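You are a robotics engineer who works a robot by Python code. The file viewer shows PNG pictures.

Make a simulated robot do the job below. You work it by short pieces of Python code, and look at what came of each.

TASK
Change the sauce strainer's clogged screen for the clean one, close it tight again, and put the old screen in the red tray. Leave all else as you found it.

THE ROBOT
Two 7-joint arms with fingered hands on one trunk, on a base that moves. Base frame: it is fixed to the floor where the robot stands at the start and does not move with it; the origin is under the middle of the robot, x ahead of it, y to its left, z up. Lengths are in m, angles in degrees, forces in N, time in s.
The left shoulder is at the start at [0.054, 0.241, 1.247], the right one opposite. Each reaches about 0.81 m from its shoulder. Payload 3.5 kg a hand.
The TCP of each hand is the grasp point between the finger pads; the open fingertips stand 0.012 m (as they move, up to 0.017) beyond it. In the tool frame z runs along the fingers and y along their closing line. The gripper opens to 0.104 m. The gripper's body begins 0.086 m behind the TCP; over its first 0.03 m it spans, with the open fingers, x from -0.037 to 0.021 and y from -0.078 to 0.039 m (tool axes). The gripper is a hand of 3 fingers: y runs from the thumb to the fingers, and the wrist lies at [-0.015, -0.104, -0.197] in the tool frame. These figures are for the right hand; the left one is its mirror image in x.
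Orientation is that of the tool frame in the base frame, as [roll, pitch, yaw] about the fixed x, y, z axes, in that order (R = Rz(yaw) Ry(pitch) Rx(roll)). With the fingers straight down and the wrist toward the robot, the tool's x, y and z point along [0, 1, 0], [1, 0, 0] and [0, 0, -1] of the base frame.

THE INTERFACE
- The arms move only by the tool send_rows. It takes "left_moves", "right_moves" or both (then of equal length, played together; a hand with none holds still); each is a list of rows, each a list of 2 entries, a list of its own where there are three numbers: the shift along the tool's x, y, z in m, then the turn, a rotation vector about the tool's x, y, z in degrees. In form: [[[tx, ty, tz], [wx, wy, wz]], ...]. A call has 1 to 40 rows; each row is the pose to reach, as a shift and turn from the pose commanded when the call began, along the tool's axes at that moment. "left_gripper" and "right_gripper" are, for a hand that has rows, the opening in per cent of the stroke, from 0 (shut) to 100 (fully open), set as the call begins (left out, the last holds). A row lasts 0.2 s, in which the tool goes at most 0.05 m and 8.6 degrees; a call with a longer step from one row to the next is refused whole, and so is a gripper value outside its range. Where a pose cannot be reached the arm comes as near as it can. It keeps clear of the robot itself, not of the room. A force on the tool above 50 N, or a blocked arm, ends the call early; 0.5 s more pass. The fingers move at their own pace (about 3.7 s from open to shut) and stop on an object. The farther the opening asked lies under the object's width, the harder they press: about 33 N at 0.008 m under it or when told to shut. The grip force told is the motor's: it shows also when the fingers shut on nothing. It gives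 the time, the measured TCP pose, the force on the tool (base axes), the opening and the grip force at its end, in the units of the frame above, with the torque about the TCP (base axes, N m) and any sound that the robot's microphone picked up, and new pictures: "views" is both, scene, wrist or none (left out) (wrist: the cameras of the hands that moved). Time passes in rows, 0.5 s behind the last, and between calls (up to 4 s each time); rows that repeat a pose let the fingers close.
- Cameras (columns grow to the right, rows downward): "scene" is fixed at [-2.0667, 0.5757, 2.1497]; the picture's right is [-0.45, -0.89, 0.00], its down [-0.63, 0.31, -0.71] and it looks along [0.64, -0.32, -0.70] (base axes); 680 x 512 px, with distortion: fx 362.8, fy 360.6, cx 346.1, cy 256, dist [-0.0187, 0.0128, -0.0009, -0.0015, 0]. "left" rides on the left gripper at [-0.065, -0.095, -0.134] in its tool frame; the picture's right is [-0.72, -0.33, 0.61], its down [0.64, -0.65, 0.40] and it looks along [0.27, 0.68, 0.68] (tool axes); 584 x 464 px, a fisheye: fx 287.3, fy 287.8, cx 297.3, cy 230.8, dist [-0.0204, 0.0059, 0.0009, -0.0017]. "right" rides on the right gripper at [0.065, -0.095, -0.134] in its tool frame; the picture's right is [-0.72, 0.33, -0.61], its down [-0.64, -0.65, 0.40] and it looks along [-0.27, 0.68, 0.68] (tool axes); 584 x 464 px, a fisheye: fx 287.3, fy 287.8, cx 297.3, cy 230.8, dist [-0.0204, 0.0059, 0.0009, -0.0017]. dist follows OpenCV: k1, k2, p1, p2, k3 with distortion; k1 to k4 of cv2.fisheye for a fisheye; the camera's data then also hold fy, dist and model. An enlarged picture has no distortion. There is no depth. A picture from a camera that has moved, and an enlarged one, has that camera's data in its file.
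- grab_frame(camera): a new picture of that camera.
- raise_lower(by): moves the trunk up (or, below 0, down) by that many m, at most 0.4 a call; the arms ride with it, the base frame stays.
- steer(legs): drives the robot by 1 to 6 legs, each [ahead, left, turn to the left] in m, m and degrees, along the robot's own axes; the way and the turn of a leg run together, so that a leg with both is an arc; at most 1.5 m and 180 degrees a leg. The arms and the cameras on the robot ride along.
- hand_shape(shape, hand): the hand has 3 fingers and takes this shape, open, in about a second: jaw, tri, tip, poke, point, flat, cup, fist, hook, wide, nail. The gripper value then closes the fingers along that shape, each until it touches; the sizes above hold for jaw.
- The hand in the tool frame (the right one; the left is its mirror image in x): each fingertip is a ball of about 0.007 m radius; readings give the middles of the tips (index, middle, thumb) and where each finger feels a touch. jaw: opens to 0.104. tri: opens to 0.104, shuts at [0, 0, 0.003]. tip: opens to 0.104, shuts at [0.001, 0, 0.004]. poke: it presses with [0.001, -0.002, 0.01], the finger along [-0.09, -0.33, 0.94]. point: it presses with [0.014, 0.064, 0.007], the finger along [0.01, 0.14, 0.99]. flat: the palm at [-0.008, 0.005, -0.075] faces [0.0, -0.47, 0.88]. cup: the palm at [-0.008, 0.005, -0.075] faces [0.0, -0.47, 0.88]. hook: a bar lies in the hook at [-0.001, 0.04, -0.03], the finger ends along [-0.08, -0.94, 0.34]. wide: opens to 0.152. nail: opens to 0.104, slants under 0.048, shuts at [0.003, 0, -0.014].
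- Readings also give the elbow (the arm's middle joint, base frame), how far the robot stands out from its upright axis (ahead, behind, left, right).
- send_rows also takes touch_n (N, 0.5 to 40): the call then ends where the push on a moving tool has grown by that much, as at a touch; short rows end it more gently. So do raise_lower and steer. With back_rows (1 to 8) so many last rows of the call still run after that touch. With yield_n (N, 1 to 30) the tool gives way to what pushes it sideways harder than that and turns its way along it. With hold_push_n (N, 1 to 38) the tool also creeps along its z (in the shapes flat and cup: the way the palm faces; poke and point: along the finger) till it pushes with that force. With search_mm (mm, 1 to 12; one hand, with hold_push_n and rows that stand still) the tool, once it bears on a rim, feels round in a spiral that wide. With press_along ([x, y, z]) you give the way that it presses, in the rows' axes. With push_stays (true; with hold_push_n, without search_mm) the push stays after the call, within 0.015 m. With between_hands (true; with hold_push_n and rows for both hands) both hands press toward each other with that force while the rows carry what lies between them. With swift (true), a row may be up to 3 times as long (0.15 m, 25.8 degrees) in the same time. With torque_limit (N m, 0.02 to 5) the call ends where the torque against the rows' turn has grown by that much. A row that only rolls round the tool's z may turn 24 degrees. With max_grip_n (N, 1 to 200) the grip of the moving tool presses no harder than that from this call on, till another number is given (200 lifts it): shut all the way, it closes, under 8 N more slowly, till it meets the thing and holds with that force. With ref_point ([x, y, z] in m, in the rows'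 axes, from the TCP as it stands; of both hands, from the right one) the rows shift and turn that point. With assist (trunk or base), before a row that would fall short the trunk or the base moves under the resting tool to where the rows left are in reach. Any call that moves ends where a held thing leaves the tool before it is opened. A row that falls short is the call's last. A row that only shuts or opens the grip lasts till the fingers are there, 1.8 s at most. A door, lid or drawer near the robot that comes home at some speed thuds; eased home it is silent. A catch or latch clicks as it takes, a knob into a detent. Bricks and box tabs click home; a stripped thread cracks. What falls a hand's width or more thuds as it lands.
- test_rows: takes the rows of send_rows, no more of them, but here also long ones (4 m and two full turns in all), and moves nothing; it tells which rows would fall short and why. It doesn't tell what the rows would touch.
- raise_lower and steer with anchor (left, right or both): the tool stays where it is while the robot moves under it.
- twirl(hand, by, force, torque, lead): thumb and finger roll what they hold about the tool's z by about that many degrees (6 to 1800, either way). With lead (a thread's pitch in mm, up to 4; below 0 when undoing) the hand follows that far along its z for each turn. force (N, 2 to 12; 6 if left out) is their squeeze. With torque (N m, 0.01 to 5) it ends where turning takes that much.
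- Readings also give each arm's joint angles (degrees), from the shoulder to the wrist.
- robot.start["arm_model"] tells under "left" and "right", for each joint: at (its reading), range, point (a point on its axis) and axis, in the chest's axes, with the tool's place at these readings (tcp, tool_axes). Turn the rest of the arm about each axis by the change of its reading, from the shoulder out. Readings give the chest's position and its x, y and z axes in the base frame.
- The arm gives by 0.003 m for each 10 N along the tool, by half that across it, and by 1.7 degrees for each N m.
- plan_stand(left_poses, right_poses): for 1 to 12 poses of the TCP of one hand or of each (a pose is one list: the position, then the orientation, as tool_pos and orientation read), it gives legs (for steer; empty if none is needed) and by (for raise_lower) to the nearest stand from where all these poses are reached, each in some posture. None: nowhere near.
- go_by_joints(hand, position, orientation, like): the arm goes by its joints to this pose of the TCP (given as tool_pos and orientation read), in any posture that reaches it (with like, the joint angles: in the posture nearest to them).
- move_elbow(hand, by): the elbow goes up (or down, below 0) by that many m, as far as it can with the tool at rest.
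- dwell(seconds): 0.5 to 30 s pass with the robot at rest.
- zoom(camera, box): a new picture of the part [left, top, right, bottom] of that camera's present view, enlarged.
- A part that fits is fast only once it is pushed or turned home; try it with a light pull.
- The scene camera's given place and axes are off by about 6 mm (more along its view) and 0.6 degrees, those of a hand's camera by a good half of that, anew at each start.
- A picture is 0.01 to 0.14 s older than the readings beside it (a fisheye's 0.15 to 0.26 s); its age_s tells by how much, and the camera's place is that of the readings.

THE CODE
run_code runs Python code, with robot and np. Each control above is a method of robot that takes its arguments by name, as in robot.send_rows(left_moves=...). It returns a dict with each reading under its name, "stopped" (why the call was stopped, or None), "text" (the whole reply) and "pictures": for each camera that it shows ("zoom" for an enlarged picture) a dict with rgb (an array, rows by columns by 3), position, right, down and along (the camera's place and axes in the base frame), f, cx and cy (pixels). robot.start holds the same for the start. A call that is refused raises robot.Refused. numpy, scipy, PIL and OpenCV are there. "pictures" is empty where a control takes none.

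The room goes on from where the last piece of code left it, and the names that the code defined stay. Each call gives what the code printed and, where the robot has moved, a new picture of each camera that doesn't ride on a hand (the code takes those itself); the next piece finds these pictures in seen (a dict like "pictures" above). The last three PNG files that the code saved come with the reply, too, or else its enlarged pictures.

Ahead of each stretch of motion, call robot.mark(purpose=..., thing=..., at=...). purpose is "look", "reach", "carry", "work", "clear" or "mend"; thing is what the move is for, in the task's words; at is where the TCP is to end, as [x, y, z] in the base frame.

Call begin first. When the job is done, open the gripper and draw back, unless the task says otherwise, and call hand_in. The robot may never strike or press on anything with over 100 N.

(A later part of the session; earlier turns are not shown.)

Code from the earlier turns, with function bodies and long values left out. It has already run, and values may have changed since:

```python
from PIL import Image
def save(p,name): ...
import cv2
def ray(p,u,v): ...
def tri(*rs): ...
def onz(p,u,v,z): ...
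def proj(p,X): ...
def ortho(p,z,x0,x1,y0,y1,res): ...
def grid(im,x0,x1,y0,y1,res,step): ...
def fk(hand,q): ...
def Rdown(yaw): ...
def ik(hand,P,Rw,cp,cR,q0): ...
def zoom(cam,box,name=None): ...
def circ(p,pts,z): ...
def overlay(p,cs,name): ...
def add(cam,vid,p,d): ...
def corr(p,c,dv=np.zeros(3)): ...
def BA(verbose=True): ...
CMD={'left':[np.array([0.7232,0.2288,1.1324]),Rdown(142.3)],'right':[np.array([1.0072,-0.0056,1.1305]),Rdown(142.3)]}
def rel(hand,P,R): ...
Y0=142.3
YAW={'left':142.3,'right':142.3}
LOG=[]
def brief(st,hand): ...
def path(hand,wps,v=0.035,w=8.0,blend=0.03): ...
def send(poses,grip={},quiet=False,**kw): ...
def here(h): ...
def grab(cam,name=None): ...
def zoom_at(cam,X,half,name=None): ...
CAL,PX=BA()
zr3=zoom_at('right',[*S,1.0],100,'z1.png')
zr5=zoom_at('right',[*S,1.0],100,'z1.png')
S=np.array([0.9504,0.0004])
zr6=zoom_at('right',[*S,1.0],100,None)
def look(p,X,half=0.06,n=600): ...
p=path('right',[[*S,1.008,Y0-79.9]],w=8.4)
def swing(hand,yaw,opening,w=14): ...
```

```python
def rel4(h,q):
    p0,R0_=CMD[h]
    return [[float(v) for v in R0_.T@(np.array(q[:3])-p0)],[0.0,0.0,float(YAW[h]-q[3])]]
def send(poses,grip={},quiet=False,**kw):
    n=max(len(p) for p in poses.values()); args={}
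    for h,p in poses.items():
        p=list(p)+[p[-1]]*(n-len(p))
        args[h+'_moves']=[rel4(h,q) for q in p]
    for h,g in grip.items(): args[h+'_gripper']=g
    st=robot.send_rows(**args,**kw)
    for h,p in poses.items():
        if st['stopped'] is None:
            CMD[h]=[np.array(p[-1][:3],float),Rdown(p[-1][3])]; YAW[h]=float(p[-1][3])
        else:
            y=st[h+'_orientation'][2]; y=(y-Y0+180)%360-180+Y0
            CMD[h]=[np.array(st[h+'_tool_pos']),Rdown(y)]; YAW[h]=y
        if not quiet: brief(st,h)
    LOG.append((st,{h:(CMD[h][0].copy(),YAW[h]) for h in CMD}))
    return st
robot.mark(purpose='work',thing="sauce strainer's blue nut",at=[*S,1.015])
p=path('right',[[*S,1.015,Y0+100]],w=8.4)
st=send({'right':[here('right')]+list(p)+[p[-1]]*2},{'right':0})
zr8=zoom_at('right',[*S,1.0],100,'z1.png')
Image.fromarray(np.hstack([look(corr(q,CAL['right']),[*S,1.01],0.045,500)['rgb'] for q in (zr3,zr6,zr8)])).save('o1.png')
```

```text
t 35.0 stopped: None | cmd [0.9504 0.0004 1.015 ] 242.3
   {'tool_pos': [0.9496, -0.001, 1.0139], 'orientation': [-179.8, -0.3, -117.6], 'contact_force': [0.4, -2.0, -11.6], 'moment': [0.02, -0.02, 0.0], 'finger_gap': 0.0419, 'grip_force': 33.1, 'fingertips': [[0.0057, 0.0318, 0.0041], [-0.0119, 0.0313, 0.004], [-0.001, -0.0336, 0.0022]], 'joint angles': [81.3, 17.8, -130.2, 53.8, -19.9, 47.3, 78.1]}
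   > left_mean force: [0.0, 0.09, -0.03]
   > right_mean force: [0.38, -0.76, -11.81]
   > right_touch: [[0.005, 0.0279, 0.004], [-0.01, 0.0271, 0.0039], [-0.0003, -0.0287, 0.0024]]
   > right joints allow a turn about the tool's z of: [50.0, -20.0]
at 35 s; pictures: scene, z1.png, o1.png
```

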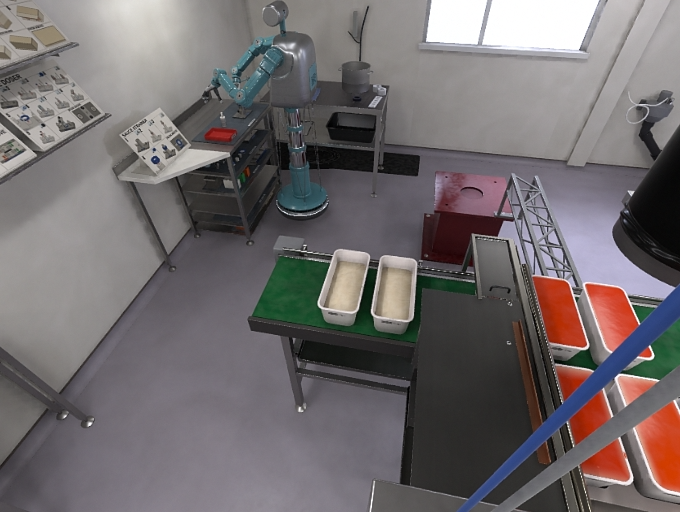

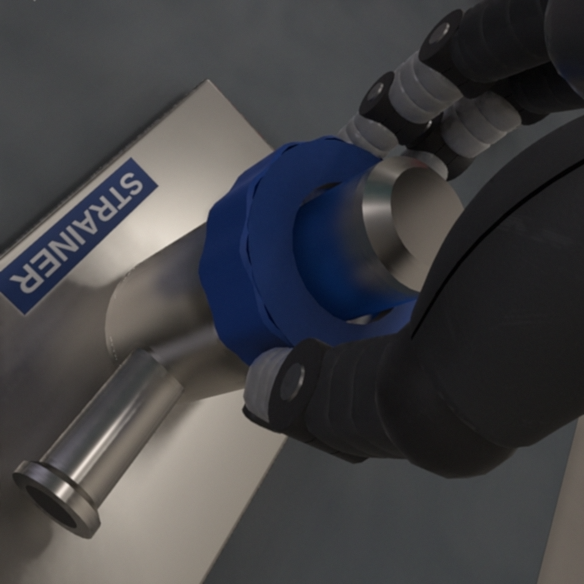

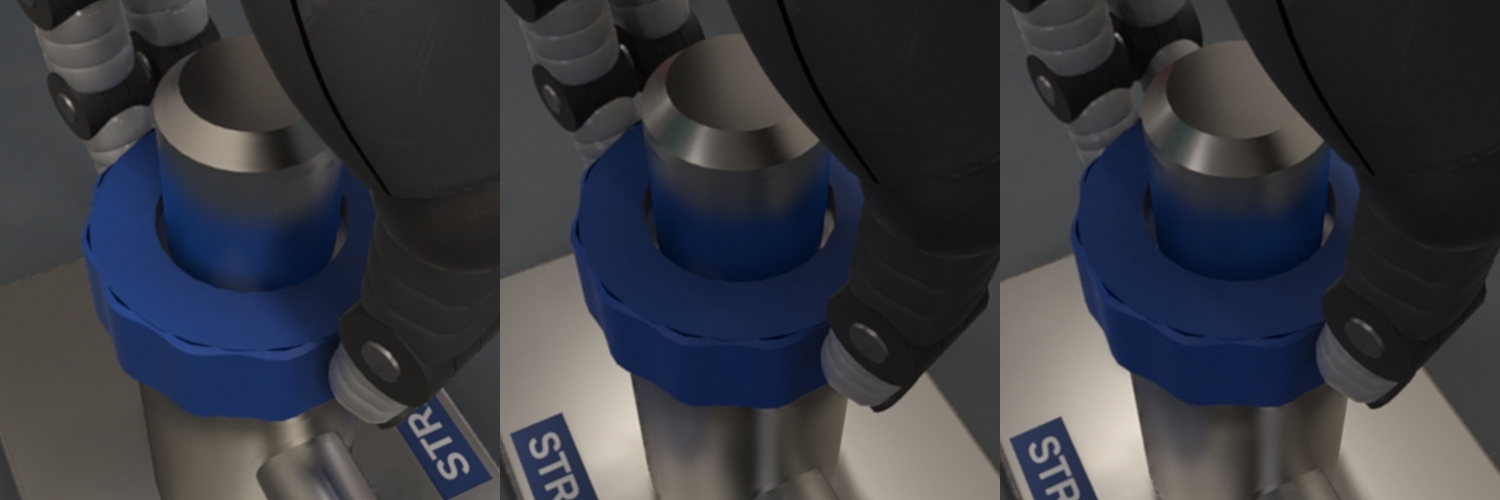

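```python
def regrip_rows(hand,xyz,yaw,w=14):
    p=path(hand,[[*CMD[hand][0],yaw]],w=w); p[:,:3]=xyz
    return [here(hand)]+list(p)
robot.mark(purpose='work',thing="sauce strainer's blue nut",at=[*S,1.0145])
st=send({'right':regrip_rows('right',[*S,1.011],Y0-80)},{'right':74})
if st['stopped'] is None:
    p=path('right',[[*S,1.0145,Y0+100]],w=8.4)
    st=send({'right':[here('right')]+list(p)+[p[-1]]*2},{'right':0})
zr9=zoom_at('right',[*S,1.0],100)
Image.fromarray(np.hstack([look(corr(q,CAL['right']),[*S,1.01],0.045,500)['rgb'] for q in (zr3,zr8,zr9)])).save('o1.png')
```

```text
t 40.9 stopped: None | cmd [0.9504 0.0004 1.011 ] 62.3
   {'tool_pos': [0.9491, -0.0004, 1.0124], 'orientation': [179.8, 0.1, 62.2], 'contact_force': [-0.2, 0.5, -0.5], 'moment': [-0.01, 0.02, 0.02], 'finger_gap': 0.0801, 'grip_force': 0.0, 'fingertips': [[0.0057, 0.0467, 0.0041], [-0.0114, 0.0459, 0.0038], [0.0001, -0.0472, 0.0026]], 'joint angles': [67.8, 2.8, -102.4, 58.7, 53.9, -97.4, 144.6]}
   > right joints allow a turn about the tool's z of: [30.0, -140.0]
t 47.9 stopped: None | cmd [0.9504 0.0004 1.0145] 242.3
   {'tool_pos': [0.9496, 0.0007, 1.0159], 'orientation': [179.8, -0.1, -117.4], 'contact_force': [0.9, 3.9, -4.1], 'moment': [0.03, -0.01, -0.04], 'finger_gap': 0.0418, 'grip_force': 33.1, 'fingertips': [[0.0077, 0.031, 0.0036], [-0.0099, 0.0301, 0.004], [-0.0005, -0.0341, 0.0032]], 'joint angles': [81.4, 17.6, -130.7, 53.4, -18.6, 47.4, 77.0]}
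   > left_mean force: [0.38, 0.14, 0.22]
   > right_mean force: [0.56, 3.32, -4.06]
   > right_touch: [[0.0061, 0.0285, 0.004], [-0.0088, 0.0273, 0.0043], [0.0001, -0.0295, 0.0025]]
   > right joints allow a turn about the tool's z of: [50.0, -20.0]
at 48 s; pictures: scene, o1.png
```

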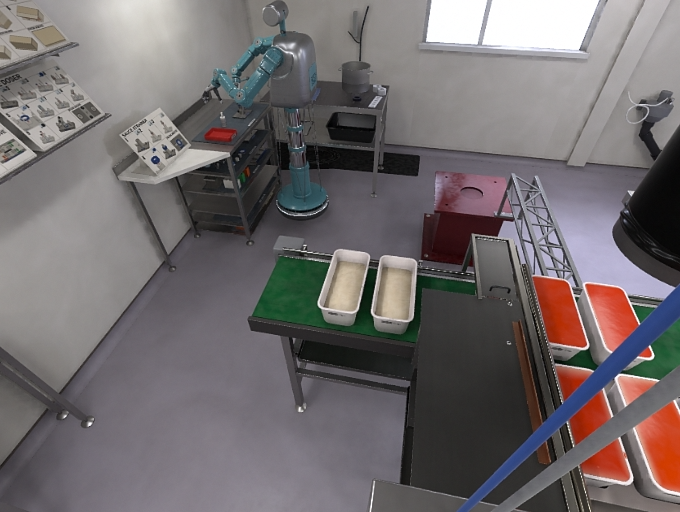

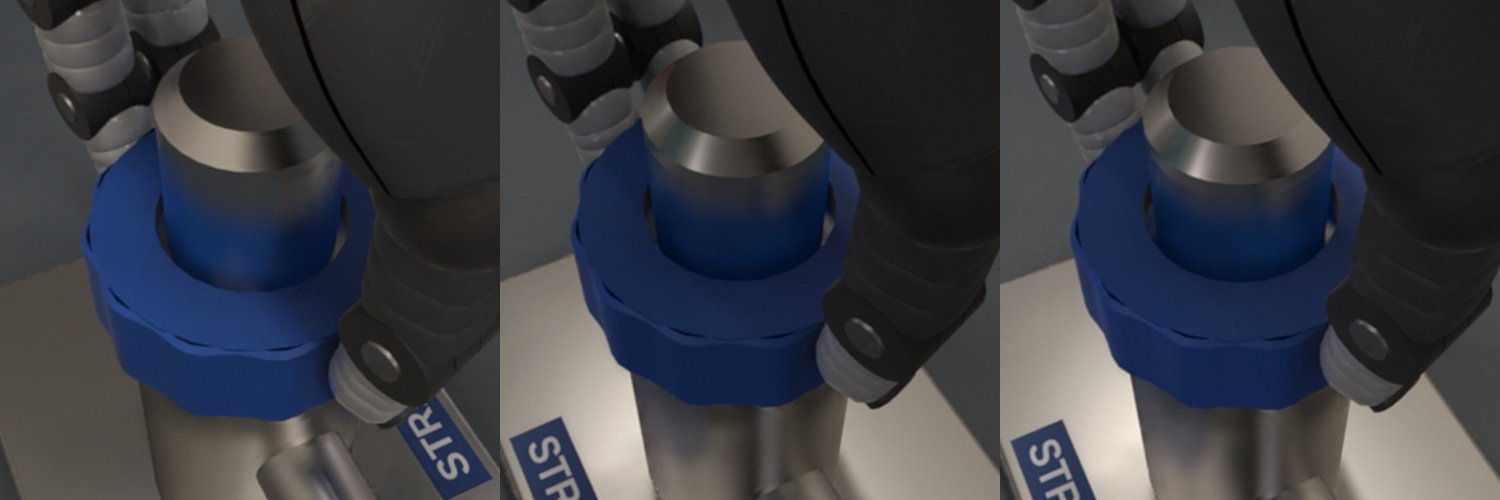

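```python
robot.mark(purpose='work',thing="sauce strainer's blue nut",at=[*S,1.0165])
st=send({'right':regrip_rows('right',[*S,1.0125],Y0-80)},{'right':74})
if st['stopped'] is None:
    p=path('right',[[*S,1.0165,Y0+100]],w=8.4)
    st=send({'right':[here('right')]+list(p)+[p[-1]]*2},{'right':0})
zr10=zoom_at('right',[*S,1.0],100)
Image.fromarray(np.hstack([look(corr(q,CAL['right']),[*S,1.01],0.045,500)['rgb'] for q in (zr8,zr9,zr10)])).save('o1.png')
```

```text
t 53.4 stopped: None | cmd [0.9504 0.0004 1.0125] 62.3
   {'tool_pos': [0.9479, 0.0013, 1.014], 'orientation': [179.8, 0.1, 62.3], 'contact_force': [0.0, -0.6, -0.1], 'moment': [-0.05, -0.01, -0.01], 'finger_gap': 0.0762, 'grip_force': 0.1, 'fingertips': [[0.0062, 0.0458, 0.0037], [-0.01, 0.0452, 0.0049], [-0.001, -0.0467, 0.003]], 'joint angles': [67.9, 2.8, -102.5, 58.8, 54.0, -97.3, 144.5]}
   > right joints allow a turn about the tool's z of: [30.0, -140.0]
t 60.1 stopped: None | cmd [0.9504 0.0004 1.0165] 242.3
   {'tool_pos': [0.9504, 0.0009, 1.0142], 'orientation': [-179.9, -0.2, -117.5], 'contact_force': [1.8, -1.2, -4.1], 'moment': [-0.06, -0.09, -0.07], 'finger_gap': 0.0432, 'grip_force': 33.1, 'fingertips': [[0.0054, 0.0315, 0.0039], [-0.0105, 0.0314, 0.004], [0.0008, -0.0335, 0.0031]], 'joint angles': [81.6, 17.4, -131.2, 53.3, -18.2, 47.4, 77.2]}
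   > left_mean force: [-0.24, -0.06, -0.26]
   > right_mean force: [-0.39, -2.2, -3.77]
   > right_touch: [[0.0055, 0.028, 0.004], [-0.0088, 0.0271, 0.0037], [0.0013, -0.0285, 0.003]]
   > right joints allow a turn about the tool's z of: [50.0, -20.0]
at 60 s; pictures: scene, o1.png
```

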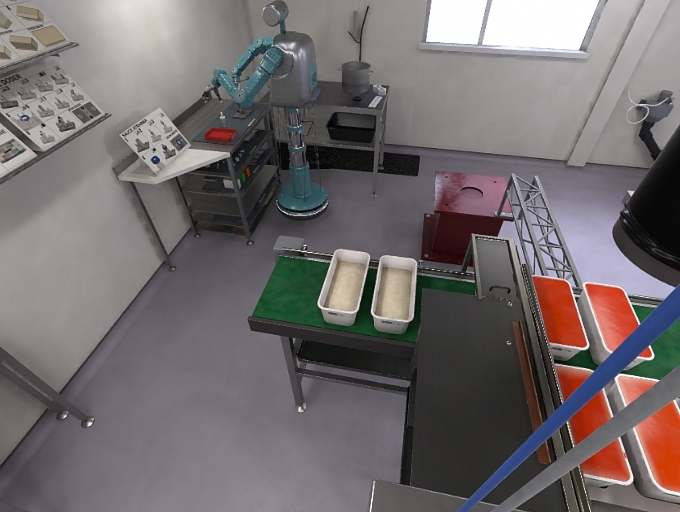

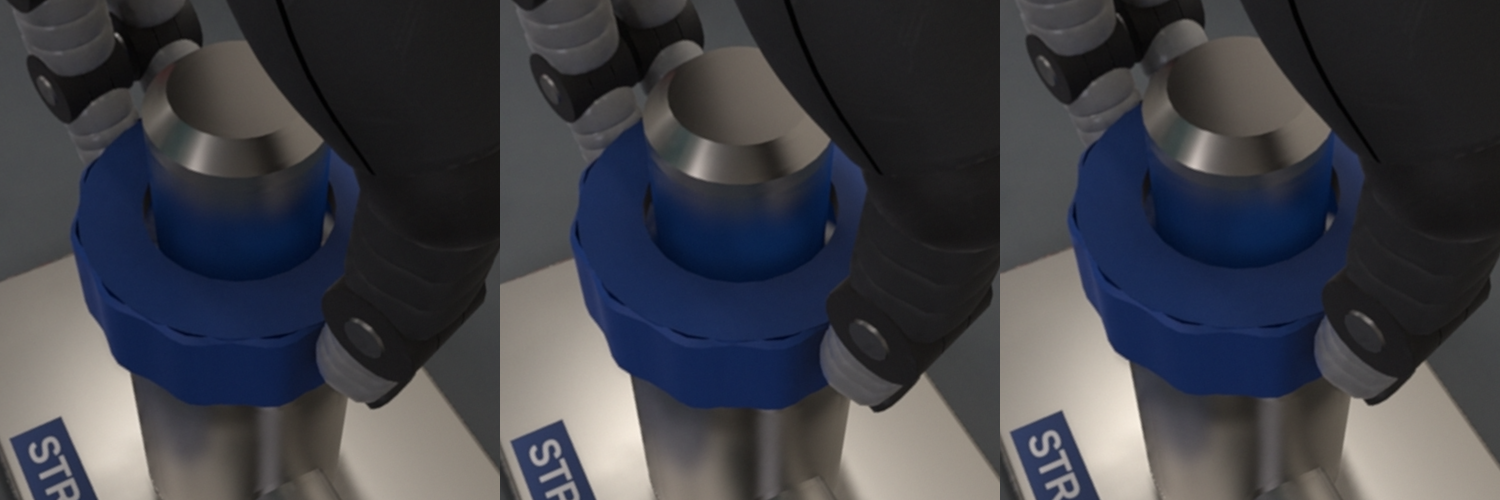

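```python
robot.mark(purpose='work',thing="sauce strainer's blue nut",at=[*S,1.0185])
st=send({'right':regrip_rows('right',[*S,1.0135],Y0-80)},{'right':74})
if st['stopped'] is None:
    p=path('right',[[*S,1.0185,Y0+100]],w=8.4)
    st=send({'right':[here('right')]+list(p)+[p[-1]]*2},{'right':0})
zr11=zoom_at('right',[*S,1.0],100)
Image.fromarray(np.hstack([look(corr(q,CAL['right']),[*S,1.01],0.045,500)['rgb'] for q in (zr9,zr10,zr11)])).save('o1.png')
```

```text
t 65.2 stopped: None | cmd [0.9504 0.0004 1.0135] 62.3
   {'tool_pos': [0.9484, 0.0001, 1.0146], 'orientation': [-180.0, 0.3, 62.2], 'contact_force': [0.5, -0.8, -0.3], 'moment': [0.04, 0.05, 0.01], 'finger_gap': 0.0753, 'grip_force': 0.1, 'fingertips': [[0.005, 0.0458, 0.0041], [-0.01, 0.0453, 0.0039], [0.0008, -0.0466, 0.0026]], 'joint angles': [68.7, 2.5, -103.9, 58.6, 55.7, -96.6, 144.8]}
   > right joints allow a turn about the tool's z of: [30.0, -140.0]
t 71.8 stopped: None | cmd [0.9504 0.0004 1.0185] 242.3
   {'tool_pos': [0.9507, -0.0003, 1.0168], 'orientation': [-179.9, -0.4, -117.9], 'contact_force': [1.2, 1.6, -9.5], 'moment': [-0.01, -0.05, -0.03], 'finger_gap': 0.0426, 'grip_force': 33.3, 'fingertips': [[0.0062, 0.0318, 0.0041], [-0.0112, 0.0315, 0.004], [0.0002, -0.0322, 0.0033]], 'joint angles': [81.5, 18.2, -129.8, 54.2, -20.3, 47.3, 78.5]}
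   > left_mean force: [0.18, -0.24, 0.14]
   > right_mean force: [0.61, 1.7, -9.25]
   > right_touch: [[0.0056, 0.0289, 0.0032], [-0.0095, 0.0266, 0.0038], [0.0003, -0.0294, 0.0036]]
   > right joints allow a turn about the tool's z of: [50.0, -20.0]
at 72 s; pictures: scene, o1.png
```

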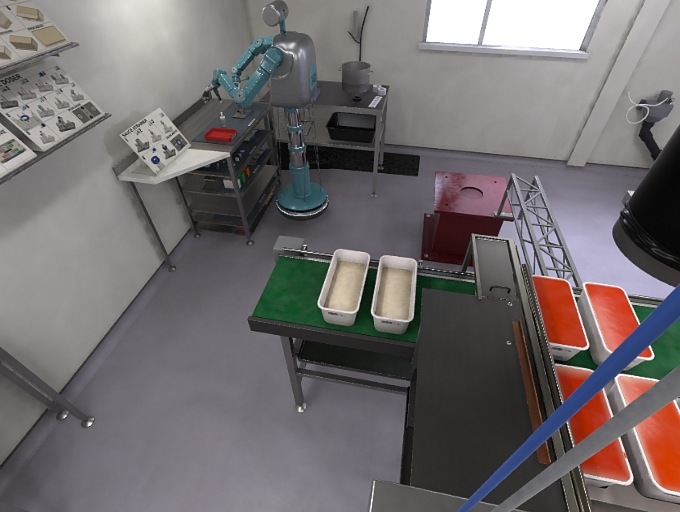

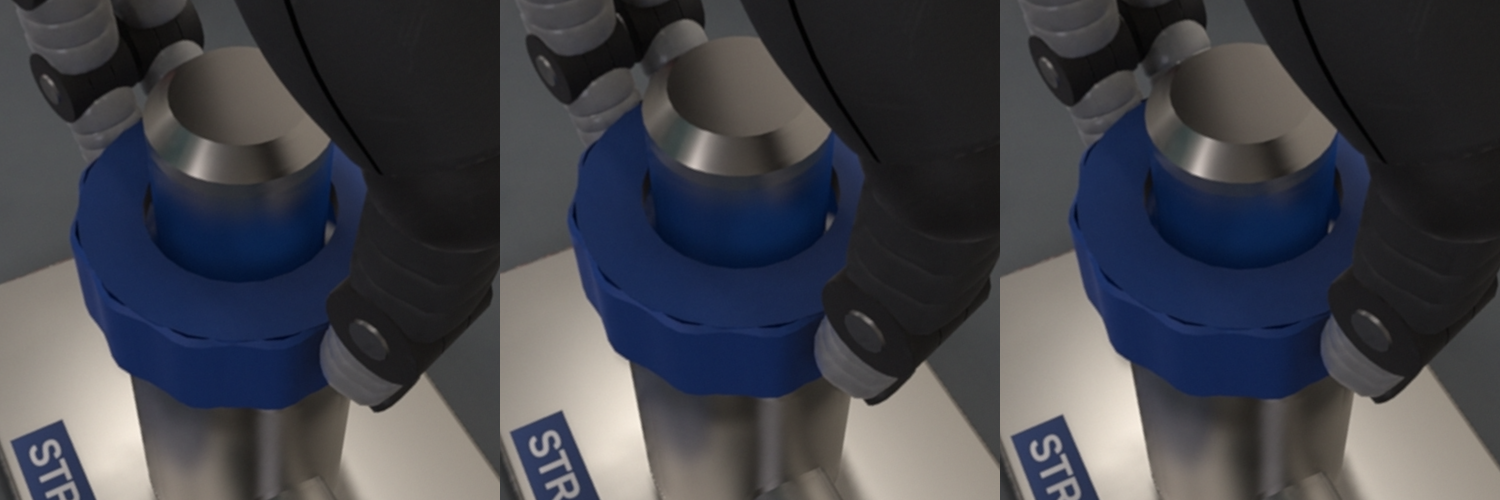

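```python
robot.mark(purpose='work',thing="sauce strainer's blue nut",at=[*S,1.0195])
st=send({'right':regrip_rows('right',[*S,1.015],Y0-80)},{'right':74})
if st['stopped'] is None:
    p=path('right',[[*S,1.0195,Y0+100]],w=8.4)
    st=send({'right':[here('right')]+list(p)+[p[-1]]*2},{'right':0})
zr12=zoom_at('right',[*S,1.0],100)
Image.fromarray(np.hstack([look(corr(q,CAL['right']),[*S,1.01],0.045,500)['rgb'] for q in (zr10,zr11,zr12)])).save('o1.png')
```

```text
t 77.3 stopped: None | cmd [0.9504 0.0004 1.015 ] 62.3
   {'tool_pos': [0.9497, 0.0001, 1.016], 'orientation': [-179.8, 0.3, 62.2], 'contact_force': [0.2, 0.2, -0.3], 'moment': [0.0, -0.01, -0.03], 'finger_gap': 0.0786, 'grip_force': 0.1, 'fingertips': [[0.0049, 0.0456, 0.0038], [-0.0106, 0.0456, 0.0039], [0.0006, -0.0465, 0.0038]], 'joint angles': [68.8, 2.9, -103.7, 59.0, 55.8, -96.7, 144.8]}
   > right joints allow a turn about the tool's z of: [30.0, -140.0]
t 84.1 stopped: None | cmd [0.9504 0.0004 1.0195] 242.3
   {'tool_pos': [0.9507, 0.0007, 1.0184], 'orientation': [-179.9, 0.1, -117.8], 'contact_force': [0.5, 2.9, -8.2], 'moment': [0.02, -0.03, -0.04], 'finger_gap': 0.0415, 'grip_force': 33.2, 'fingertips': [[0.0071, 0.0322, 0.0046], [-0.011, 0.0314, 0.004], [0.0001, -0.0344, 0.0035]], 'joint angles': [82.3, 17.9, -131.6, 54.9, -18.2, 46.5, 77.4]}
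   > left_mean force: [0.01, -0.32, -0.14]
   > right_mean force: [0.39, 2.52, -8.03]
   > right_touch: [[0.0061, 0.0273, 0.0041], [-0.0094, 0.027, 0.0044], [0.0002, -0.0293, 0.0024]]
   > right joints allow a turn about the tool's z of: [50.0, -20.0]
at 84 s; pictures: scene, o1.png
```

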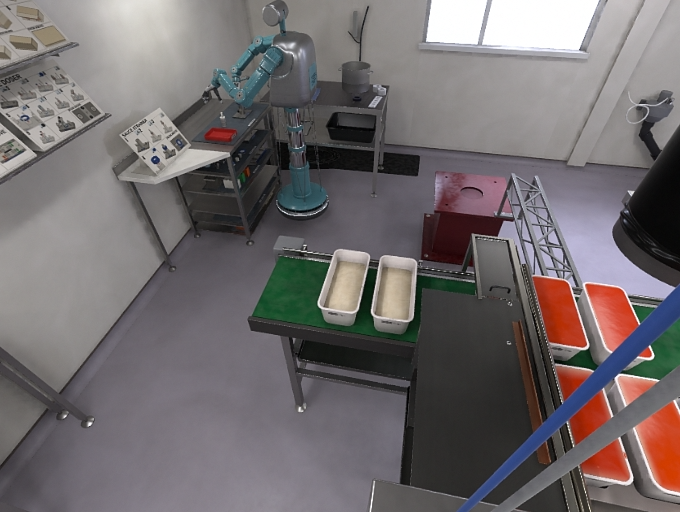

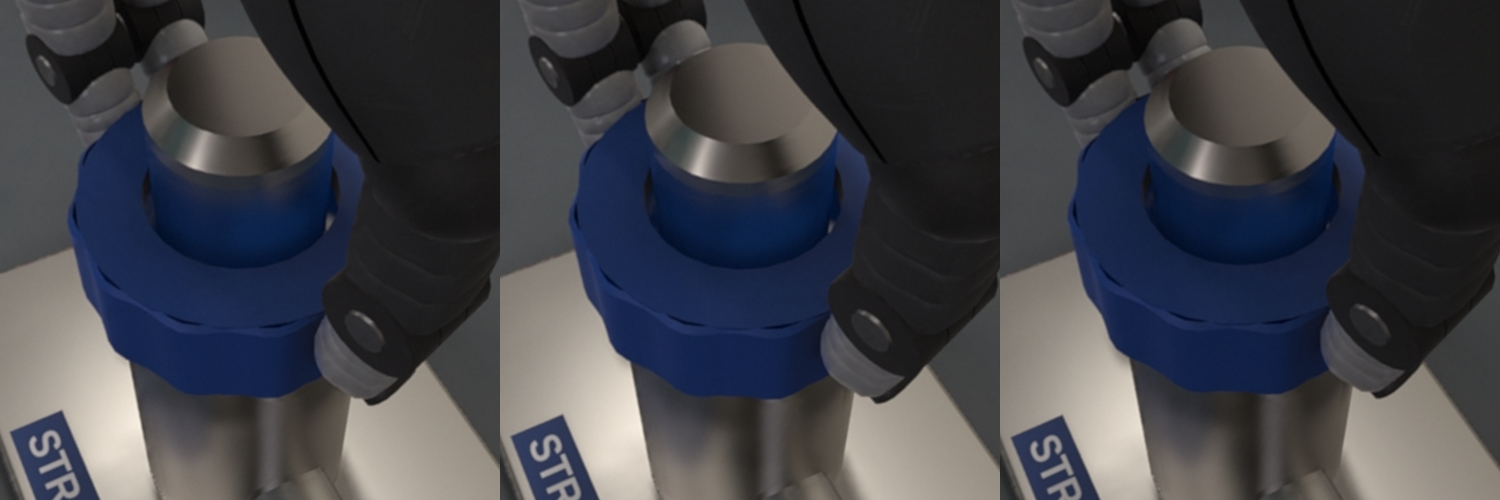

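```python
robot.mark(purpose='work',thing="sauce strainer's blue nut",at=[*S,1.021])
st=send({'right':regrip_rows('right',[*S,1.0165],Y0-80)},{'right':74})
if st['stopped'] is None:
    p=path('right',[[*S,1.021,Y0+100]],w=8.4)
    st=send({'right':[here('right')]+list(p)+[p[-1]]*2},{'right':0})
zr13=zoom_at('right',[*S,1.0],100)
Image.fromarray(np.hstack([look(corr(q,CAL['right']),[*S,1.01],0.045,500)['rgb'] for q in (zr11,zr12,zr13)])).save('o1.png')
```

```text
t 89.6 stopped: None | cmd [0.9504 0.0004 1.0165] 62.3
   {'tool_pos': [0.9492, -0.0003, 1.0171], 'orientation': [180.0, 0.4, 62.3], 'contact_force': [-0.6, -0.7, 0.4], 'moment': [0.01, -0.03, 0.0], 'finger_gap': 0.0787, 'grip_force': 0.0, 'fingertips': [[0.0059, 0.0465, 0.0047], [-0.0108, 0.0457, 0.0043], [-0.0001, -0.0471, 0.0032]], 'joint angles': [68.4, 2.9, -102.8, 59.1, 54.8, -97.3, 144.5]}
   > right joints allow a turn about the tool's z of: [30.0, -140.0]
t 96.8 stopped: None | cmd [0.9504 0.0004 1.021 ] 242.3
   {'tool_pos': [0.9487, -0.0001, 1.023], 'orientation': [179.9, -0.1, -117.7], 'contact_force': [-0.1, -0.4, 0.2], 'moment': [0.01, -0.02, -0.01], 'finger_gap': 0.0432, 'grip_force': 32.7, 'fingertips': [[0.0052, 0.0318, 0.0042], [-0.0113, 0.0309, 0.0049], [0.0007, -0.0329, 0.003]], 'joint angles': [82.0, 18.5, -130.0, 54.8, -19.8, 47.2, 78.2]}
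   > left_mean force: [0.14, -0.24, 0.2]
   > right_mean force: [0.2, -0.05, -0.59]
   > right_touch: [[0.0061, 0.0282, 0.0036], [-0.0092, 0.027, 0.0041], [0.0007, -0.0293, 0.0029]]
   > right joints allow a turn about the tool's z of: [50.0, -20.0]
at 97 s; pictures: scene, o1.png
```

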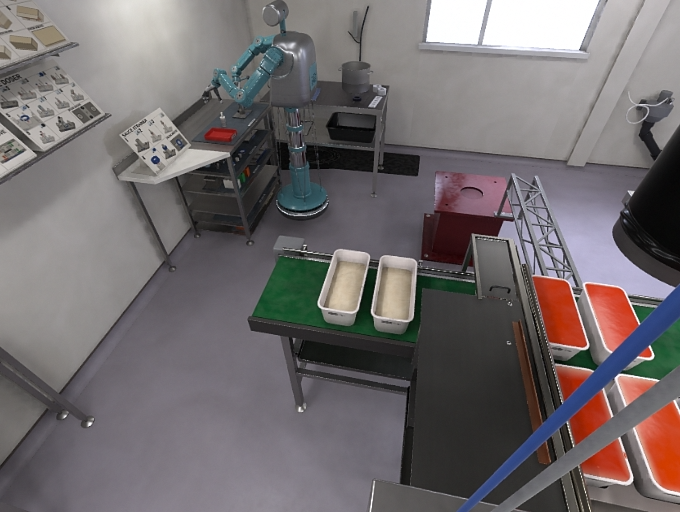

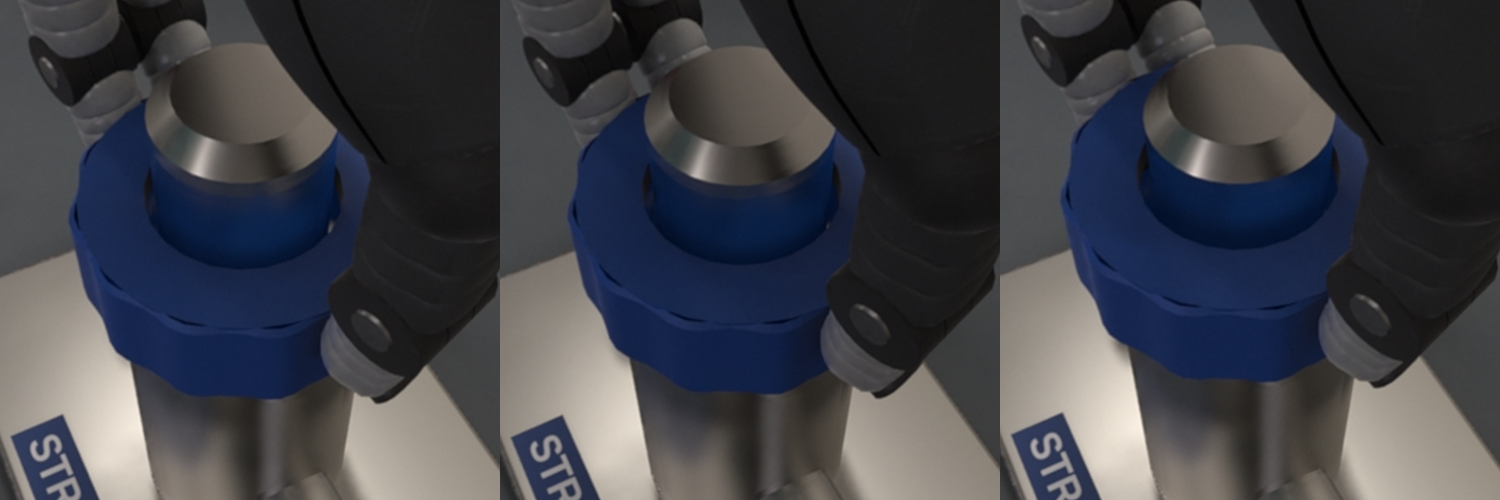

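```python
U=np.array([0.793,-0.609]); N=np.array([0.609,0.793])
NP=S+0.16*U
def test(h,p): print(robot.test_rows(**{h+'_moves':[rel4(h,q) for q in p]})['text'])
p=path('right',[[*S,1.092,Y0+100],[*(S+0.15*U),1.092,Y0+55],[*NP,0.94,Y0+40]],v=0.03,blend=0.022)
print(len(p)); print(p[:8])
t_=robot.test_rows(right_moves=[rel4('right',q) for q in p])['text']; print(t_)
if t_.startswith('every'):
    robot.mark(purpose='carry',thing="sauce strainer's blue nut",at=[*NP,0.927])
    st=send({'right':p})
R14=grab('right','r.png'); z14=zoom_at('right',[*NP,0.93],90,'z1.png'); zs=zoom('scene',[200,70,290,150],'z2.png')
```

```text
15
[[  0.9504   0.0004   1.0323 242.3   ]
 [  0.9504   0.0004   1.0549 242.3   ]
 [  0.9526  -0.0013   1.0827 241.4809]
 [  0.971   -0.0154   1.092  234.4967]
 [  0.9909  -0.0307   1.092  226.9661]
 [  1.0108  -0.046    1.092  219.4355]
 [  1.0307  -0.0613   1.092  211.9048]
 [  1.0507  -0.0766   1.092  204.3742]]
every row is in reach
right fingertips at the last pose, as now bent (base frame): [[1.07, -0.065, 0.937], [1.087, -0.065, 0.937], [1.078, -0.13, 0.938]]
t 100.3 stopped: None | cmd [ 1.0773 -0.097   0.94  ] 182.3
   {'tool_pos': [1.0766, -0.0983, 0.9416], 'orientation': [-179.8, -0.1, -177.7], 'contact_force': [-0.7, 0.3, -0.6], 'moment': [-0.01, 0.01, 0.0], 'finger_gap': 0.0432, 'grip_force': 32.9, 'fingertips': [[0.0052, 0.0318, 0.0042], [-0.0113, 0.0309, 0.0049], [0.0007, -0.0329, 0.003]], 'joint angles': [68.7, 43.3, -120.6, 69.5, -46.2, 7.5, 128.5]}
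   > right_touch: [[0.0055, 0.0278, 0.0048], [-0.0088, 0.0266, 0.0044], [0.0021, -0.0292, 0.0026]]
   > right joints allow a turn about the tool's z of: [10.0, -50.0]
at 100 s; pictures: scene, r.png, z1.png, z2.png
```

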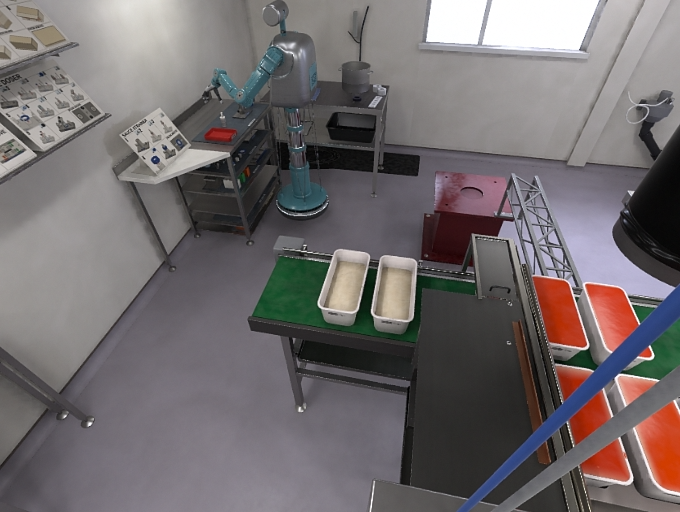

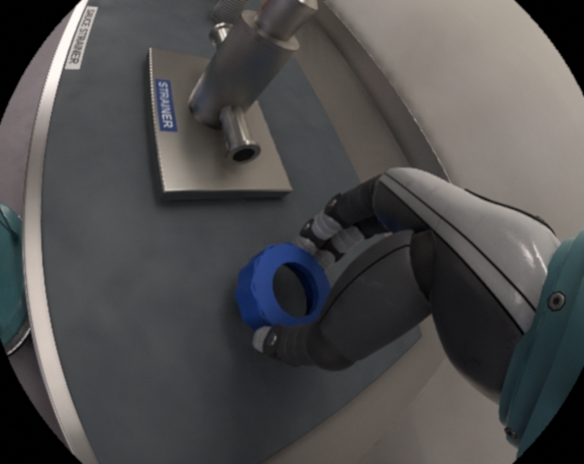

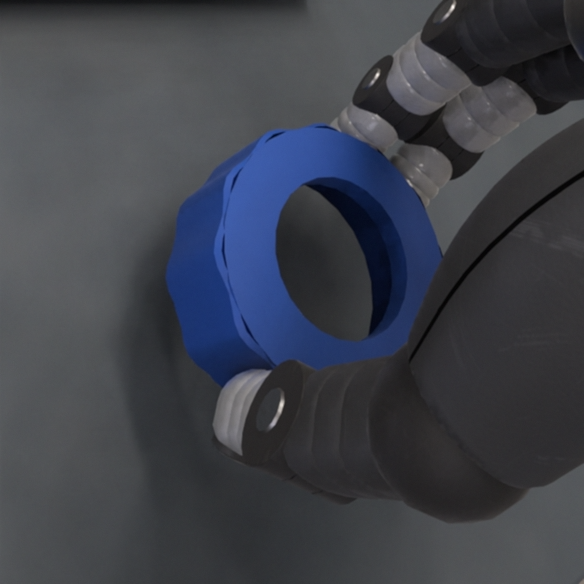

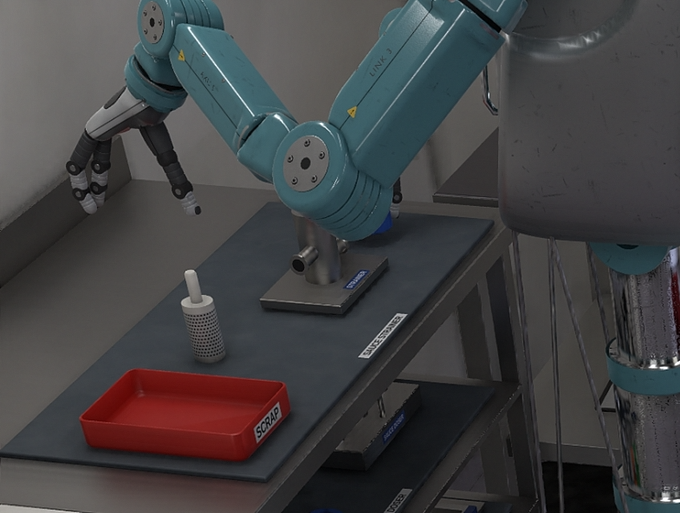

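```python
st=send({'right':[[*NP,z,Y0+40] for z in (0.936,0.932,0.930,0.928,0.926,0.924,0.922,0.920)]},touch_n=3)
R15=grab('right'); z15=zoom('right',[170,0,330,160],'z1.png'); z15b=zoom('right',[135,30,315,210],'z2.png')
for a in (0,20,40,60):
    p=path('right',[[*NP,1.09,Y0+40],[*S,1.09,Y0+a],[*S,1.03,Y0+a]],v=0.03,blend=0.03); test('right',p)
```

```text
t 102.6 stopped: stopped in row 8 (right hand): the force on the tool changed by as much as was asked; the commanded pose now lies on the row's line, as far along as the tool got | cmd [ 1.077  -0.0956  0.9226] 182.4
   {'tool_pos': [1.077, -0.0956, 0.9226], 'orientation': [-179.7, -0.2, -177.6], 'contact_force': [0.5, 0.1, -0.6], 'moment': [0.0, 0.0, 0.0], 'finger_gap': 0.0432, 'grip_force': 32.6, 'fingertips': [[0.0052, 0.0318, 0.0042], [-0.0113, 0.0309, 0.0049], [0.0007, -0.0329, 0.003]], 'joint angles': [63.1, 41.8, -114.6, 64.5, -45.6, 9.4, 124.2]}
   > right_touch: [[0.0057, 0.0279, 0.0033], [-0.0094, 0.0273, 0.0039], [0.0003, -0.029, 0.0036]]
   > right joints allow a turn about the tool's z of: [140.0, -40.0]
   > stopped in row 8 (right hand): the force on the tool changed by as much as was asked; the commanded pose now lies on the row's line, as far along as the tool got
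right hand would fall short: row 10, 11, 12, 13, 14 (row 10: joint 5, 7 at its end (1 is at the shoulder); short by 0.031 m and 8.0 degrees; another posture of the arm reaches the last pose; with assist the robot looks for a place from which the rows are in reach)
right fingertips at the last pose, as now bent (base frame): [[0.965, 0.028, 1.027], [0.978, 0.017, 1.027], [0.93, -0.027, 1.028]]
right hand would fall short: row 11, 12, 13, 14 (row 11: joint 5, 7 at its end (1 is at the shoulder); short by 0.016 m and 2.0 degrees; another posture of the arm reaches the last pose; with assist the robot looks for a place from which the rows are in reach)
right fingertips at the last pose, as now bent (base frame): [[0.954, 0.031, 1.027], [0.97, 0.025, 1.027], [0.94, -0.032, 1.028]]
every row is in reach
right fingertips at the last pose, as now bent (base frame): [[0.943, 0.031, 1.027], [0.96, 0.031, 1.027], [0.952, -0.034, 1.028]]
every row is in reach
right fingertips at the last pose, as now bent (base frame): [[0.933, 0.026, 1.027], [0.949, 0.032, 1.027], [0.963, -0.031, 1.028]]
at 103 s; pictures: scene, z1.png, z2.png
```

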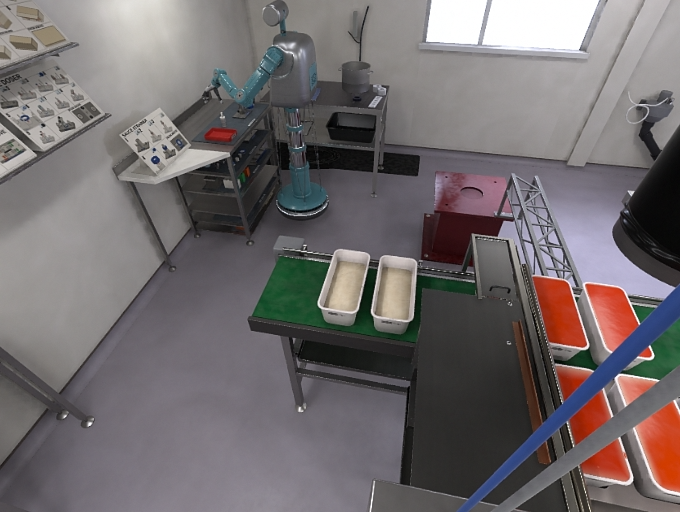

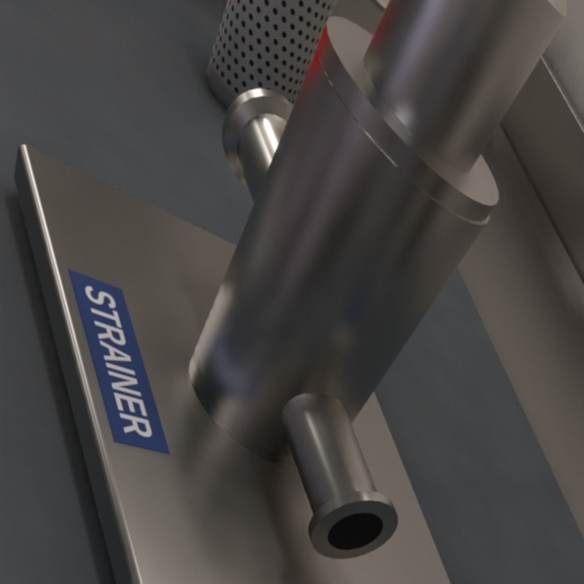

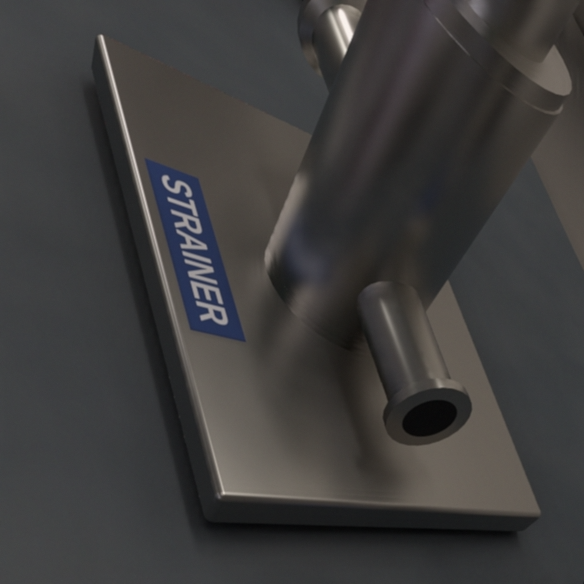

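```python
CMD['right']=[np.array([*NP,0.922]),Rdown(Y0+40)]; YAW['right']=Y0+40
NUTPOSE=here('right').copy()
add('right','R15',z15b,dict(pLF=(101,35),pRF=(219,496),pRB=(540,514)))
def xdir(yaw): return np.array([np.cos(np.radians(yaw)),np.sin(np.radians(yaw))])
CY=Y0+55; CP=S+0.0015*xdir(CY)
robot.mark(purpose='clear',thing="sauce strainer's blue nut",at=[*NP,0.922])
st=send({'right':[here('right')]},{'right':70})
robot.mark(purpose='reach',thing="sauce strainer's cap",at=[*CP,1.031])
p=path('right',[[*NP,0.99,Y0+40],[*(NP-0.04*U),1.09,Y0+45],[*CP,1.09,CY],[*CP,1.031,CY]],v=0.03,blend=0.03)
st=send({'right':p})
R16=grab('right','r.png'); z16=zoom_at('right',[*S,1.02],90,'z1.png')
```

```text
t 103.9 stopped: None | cmd [ 1.0773 -0.097   0.922 ] 182.3
   {'tool_pos': [1.077, -0.0957, 0.9224], 'orientation': [-179.7, -0.2, -177.6], 'contact_force': [0.6, 0.0, 0.1], 'moment': [-0.02, -0.01, -0.02], 'finger_gap': 0.0727, 'grip_force': 0.0, 'fingertips': [[0.0058, 0.044, 0.0048], [-0.0115, 0.0447, 0.004], [0.0006, -0.0444, 0.0024]], 'joint angles': [63.1, 41.8, -114.6, 64.5, -45.6, 9.4, 124.2]}
   > left_mean force: [0.04, 0.09, -0.26]
   > right_mean force: [-0.14, 0.03, 0.24]
   > right joints allow a turn about the tool's z of: [140.0, -40.0]
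t 107.3 stopped: None | cmd [ 0.949 -0.     1.031] 197.3
   {'tool_pos': [0.9484, -0.0009, 1.0338], 'orientation': [-179.9, -0.1, -162.6], 'contact_force': [0.0, 1.1, -1.5], 'moment': [0.02, 0.01, -0.03], 'finger_gap': 0.0718, 'grip_force': 0.0, 'fingertips': [[0.0058, 0.044, 0.0048], [-0.0115, 0.0447, 0.004], [-0.0001, -0.0434, 0.0031]], 'joint angles': [95.9, 21.5, -146.6, 86.1, -67.3, -0.5, 170.9]}
   > right joints allow a turn about the tool's z of: [0.0, 0.0]
at 107 s; pictures: scene, r.png, z1.png
```

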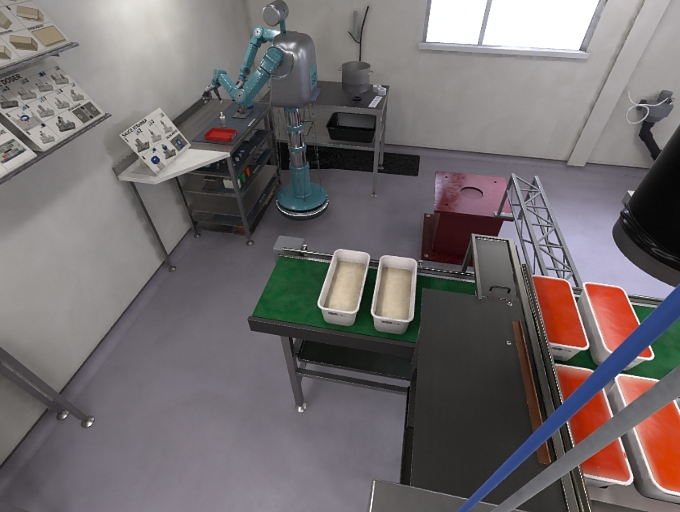

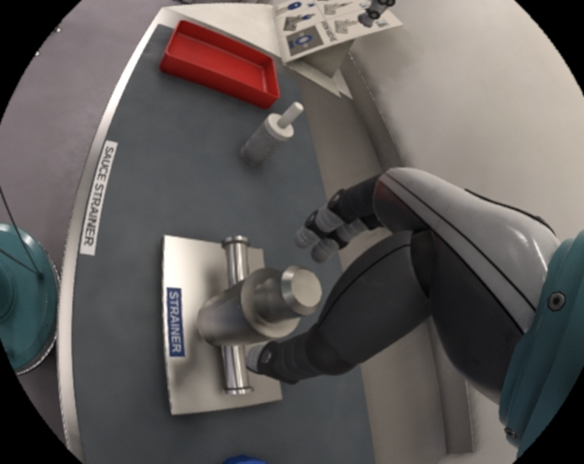

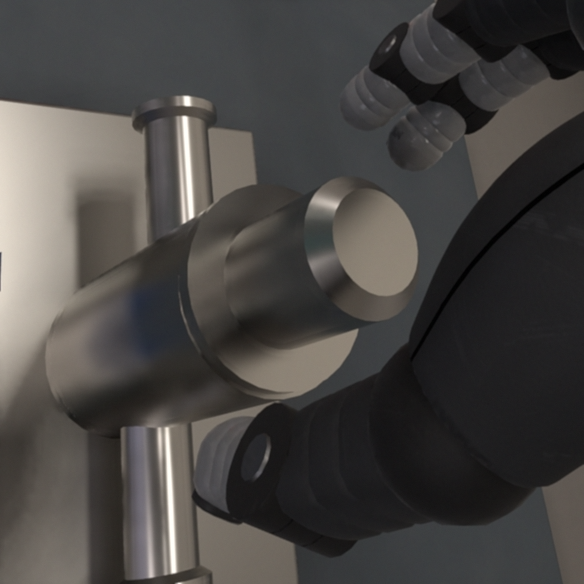

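```python
add('right','R16',z16,dict(cap=(375,242),pLB=(251,132)))
s16=zoom_at('right',[0.814,0.182,0.97],42,'z1.png')
p16=zoom('right',[140,220,340,420],'z2.png')
t16=zoom('right',[150,0,290,140],'z3.png')
for cy in (75,85):
    CY=Y0+cy; CP=S+0.0015*xdir(CY); W=S+0.17*U-0.02*N
    seq=[[*CP,1.03,CY],[*CP,1.06,CY],[*CP,1.10,CY],[*W,1.10,CY],[*CP,1.10,CY],[*CP,1.03,CY],[*CP,1.085,CY],[*NP,1.06,Y0+70],[*NP,0.922,Y0+70],[*NP,1.09,Y0+80],[*S,1.09,Y0+100],[*S,1.017,Y0+100]]+[[*S,1.017,Y0+a] for a in np.linspace(92,-80,22)]
    test('right',seq)
```

```text
every row is in reach
right fingertips at the last pose, as now bent (base frame): [[0.992, -0.015, 1.015], [0.984, -0.03, 1.015], [0.911, 0.021, 1.016]]
every row is in reach
right fingertips at the last pose, as now bent (base frame): [[0.992, -0.015, 1.015], [0.984, -0.03, 1.015], [0.911, 0.021, 1.016]]
at 107 s; pictures: scene, z1.png, z2.png, z3.png
```

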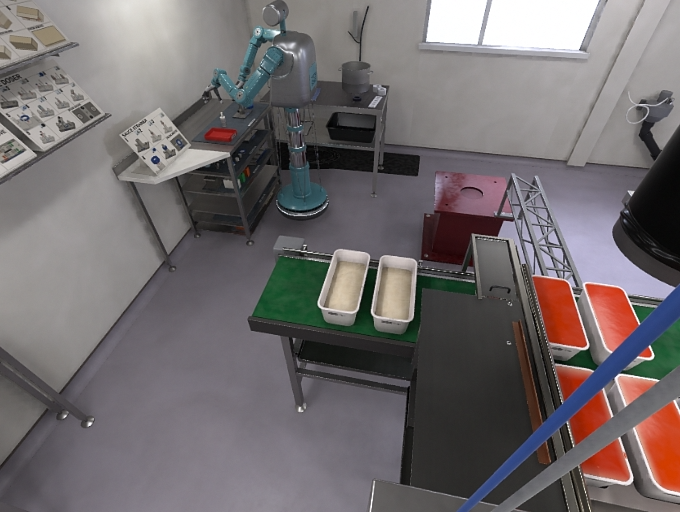

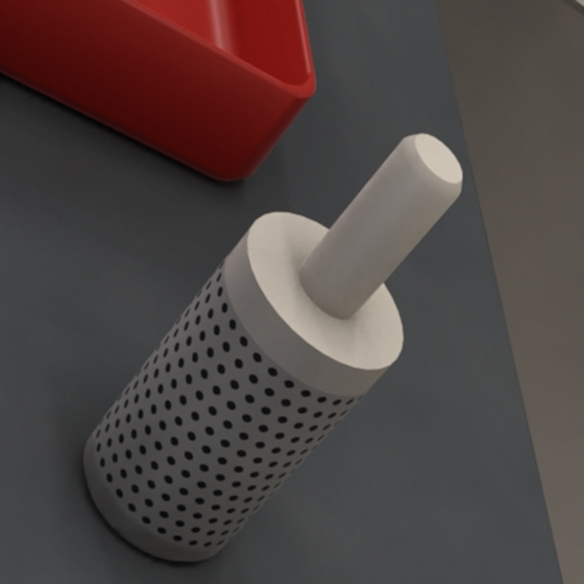

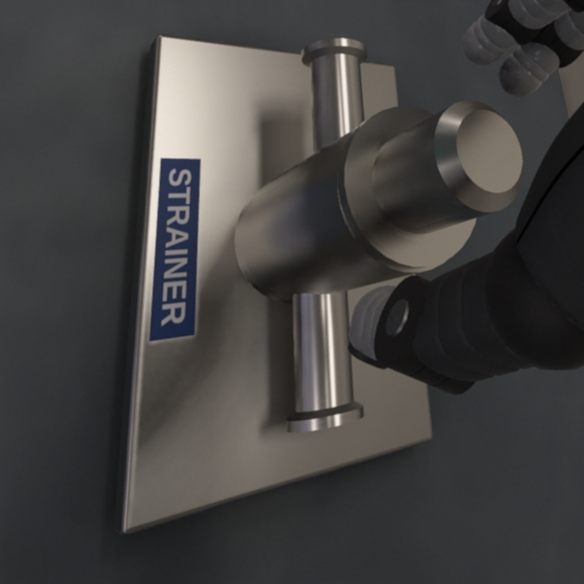

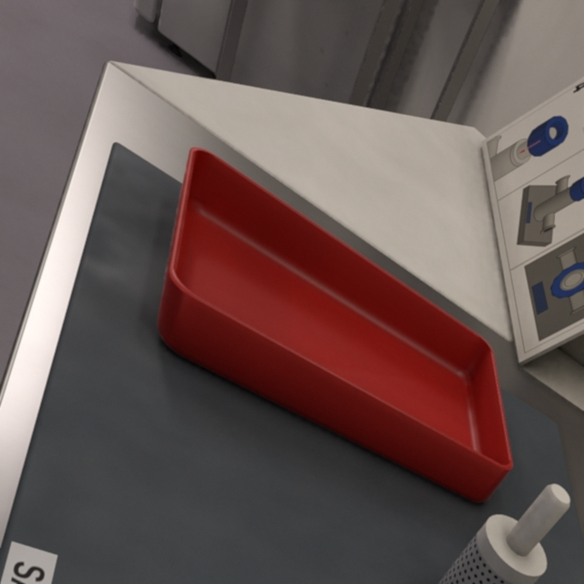

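```python
add('right','R16',s16,dict(stem=(438,159),sbody=(325,291)))
add('right','R16',p16,dict(pLF=(160,37),pRF=(125,530),pRB=(431,437)))
add('right','R16',t16,dict(matFL=(115,142)))
CAL,PX=BA()
CY=Y0+80; CP=S+0.0015*xdir(CY)
robot.mark(purpose='reach',thing="sauce strainer's cap",at=[*CP,1.029])
p=path('right',[[*CP,1.029,CY]],w=8.4)
st=send({'right':list(p)+[p[-1]]*6},{'right':0})
z17=zoom_at('right',[*S,1.02],90,'z1.png')
```

```text
cost 35.359832446614725 {'left': array([-0.0015,  0.0034, -0.0018,  0.0053,  0.0044, -0.0042]), 'right': array([ 0.0002, -0.004 ,  0.0037,  0.0017,  0.002 ,  0.0038])} [0.0018 0.0014 0.0017 0.0027 0.0034 0.0023 0.0015 0.001  0.0016 0.0013
 0.0016 0.0015]
cap [0.9489 0.0005 1.0467] [0.0004 0.0004 0.0023]
matFL [0.4754 0.2006 0.9076] [0.0008 0.0009 0.0025]
pLB [0.9207 0.0902 0.9267] [0.0004 0.0004 0.0024]
pLF [0.8555 0.0063 0.9255] [0.0004 0.0004 0.0024]
pRB [ 1.0449 -0.0056  0.9257] [0.0004 0.0004 0.0024]
pRF [ 0.9788 -0.0903  0.9251] [0.0004 0.0005 0.0024]
sbody [0.813  0.1824 0.981 ] [0.0005 0.0005 0.0023]
stem [0.8131 0.1829 1.0168] [0.0005 0.0005 0.0023]
t 110.0 stopped: None | cmd [ 0.9493 -0.0006  1.029 ] 222.3
   {'tool_pos': [0.9495, -0.001, 1.03], 'orientation': [179.8, 0.0, -137.5], 'contact_force': [-0.1, -0.2, 0.3], 'moment': [0.03, 0.0, 0.03], 'finger_gap': 0.0188, 'grip_force': 23.1, 'fingertips': [[0.006, 0.0157, 0.0039], [-0.0103, 0.0168, 0.0037], [0.0004, -0.0199, 0.0029]], 'joint angles': [74.2, 31.3, -107.2, 71.7, -58.9, 35.8, 118.1]}
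   > left_mean force: [0.1, 0.01, -0.02]
   > right_mean force: [0.1, 0.17, -0.1]
   > right_touch: [[0.0044, 0.0122, 0.0042], [-0.0088, 0.0122, 0.0039], [0.0004, -0.0141, 0.0038]]
   > right joints allow a turn about the tool's z of: [10.0, -50.0]
at 110 s; pictures: scene, z1.png
```

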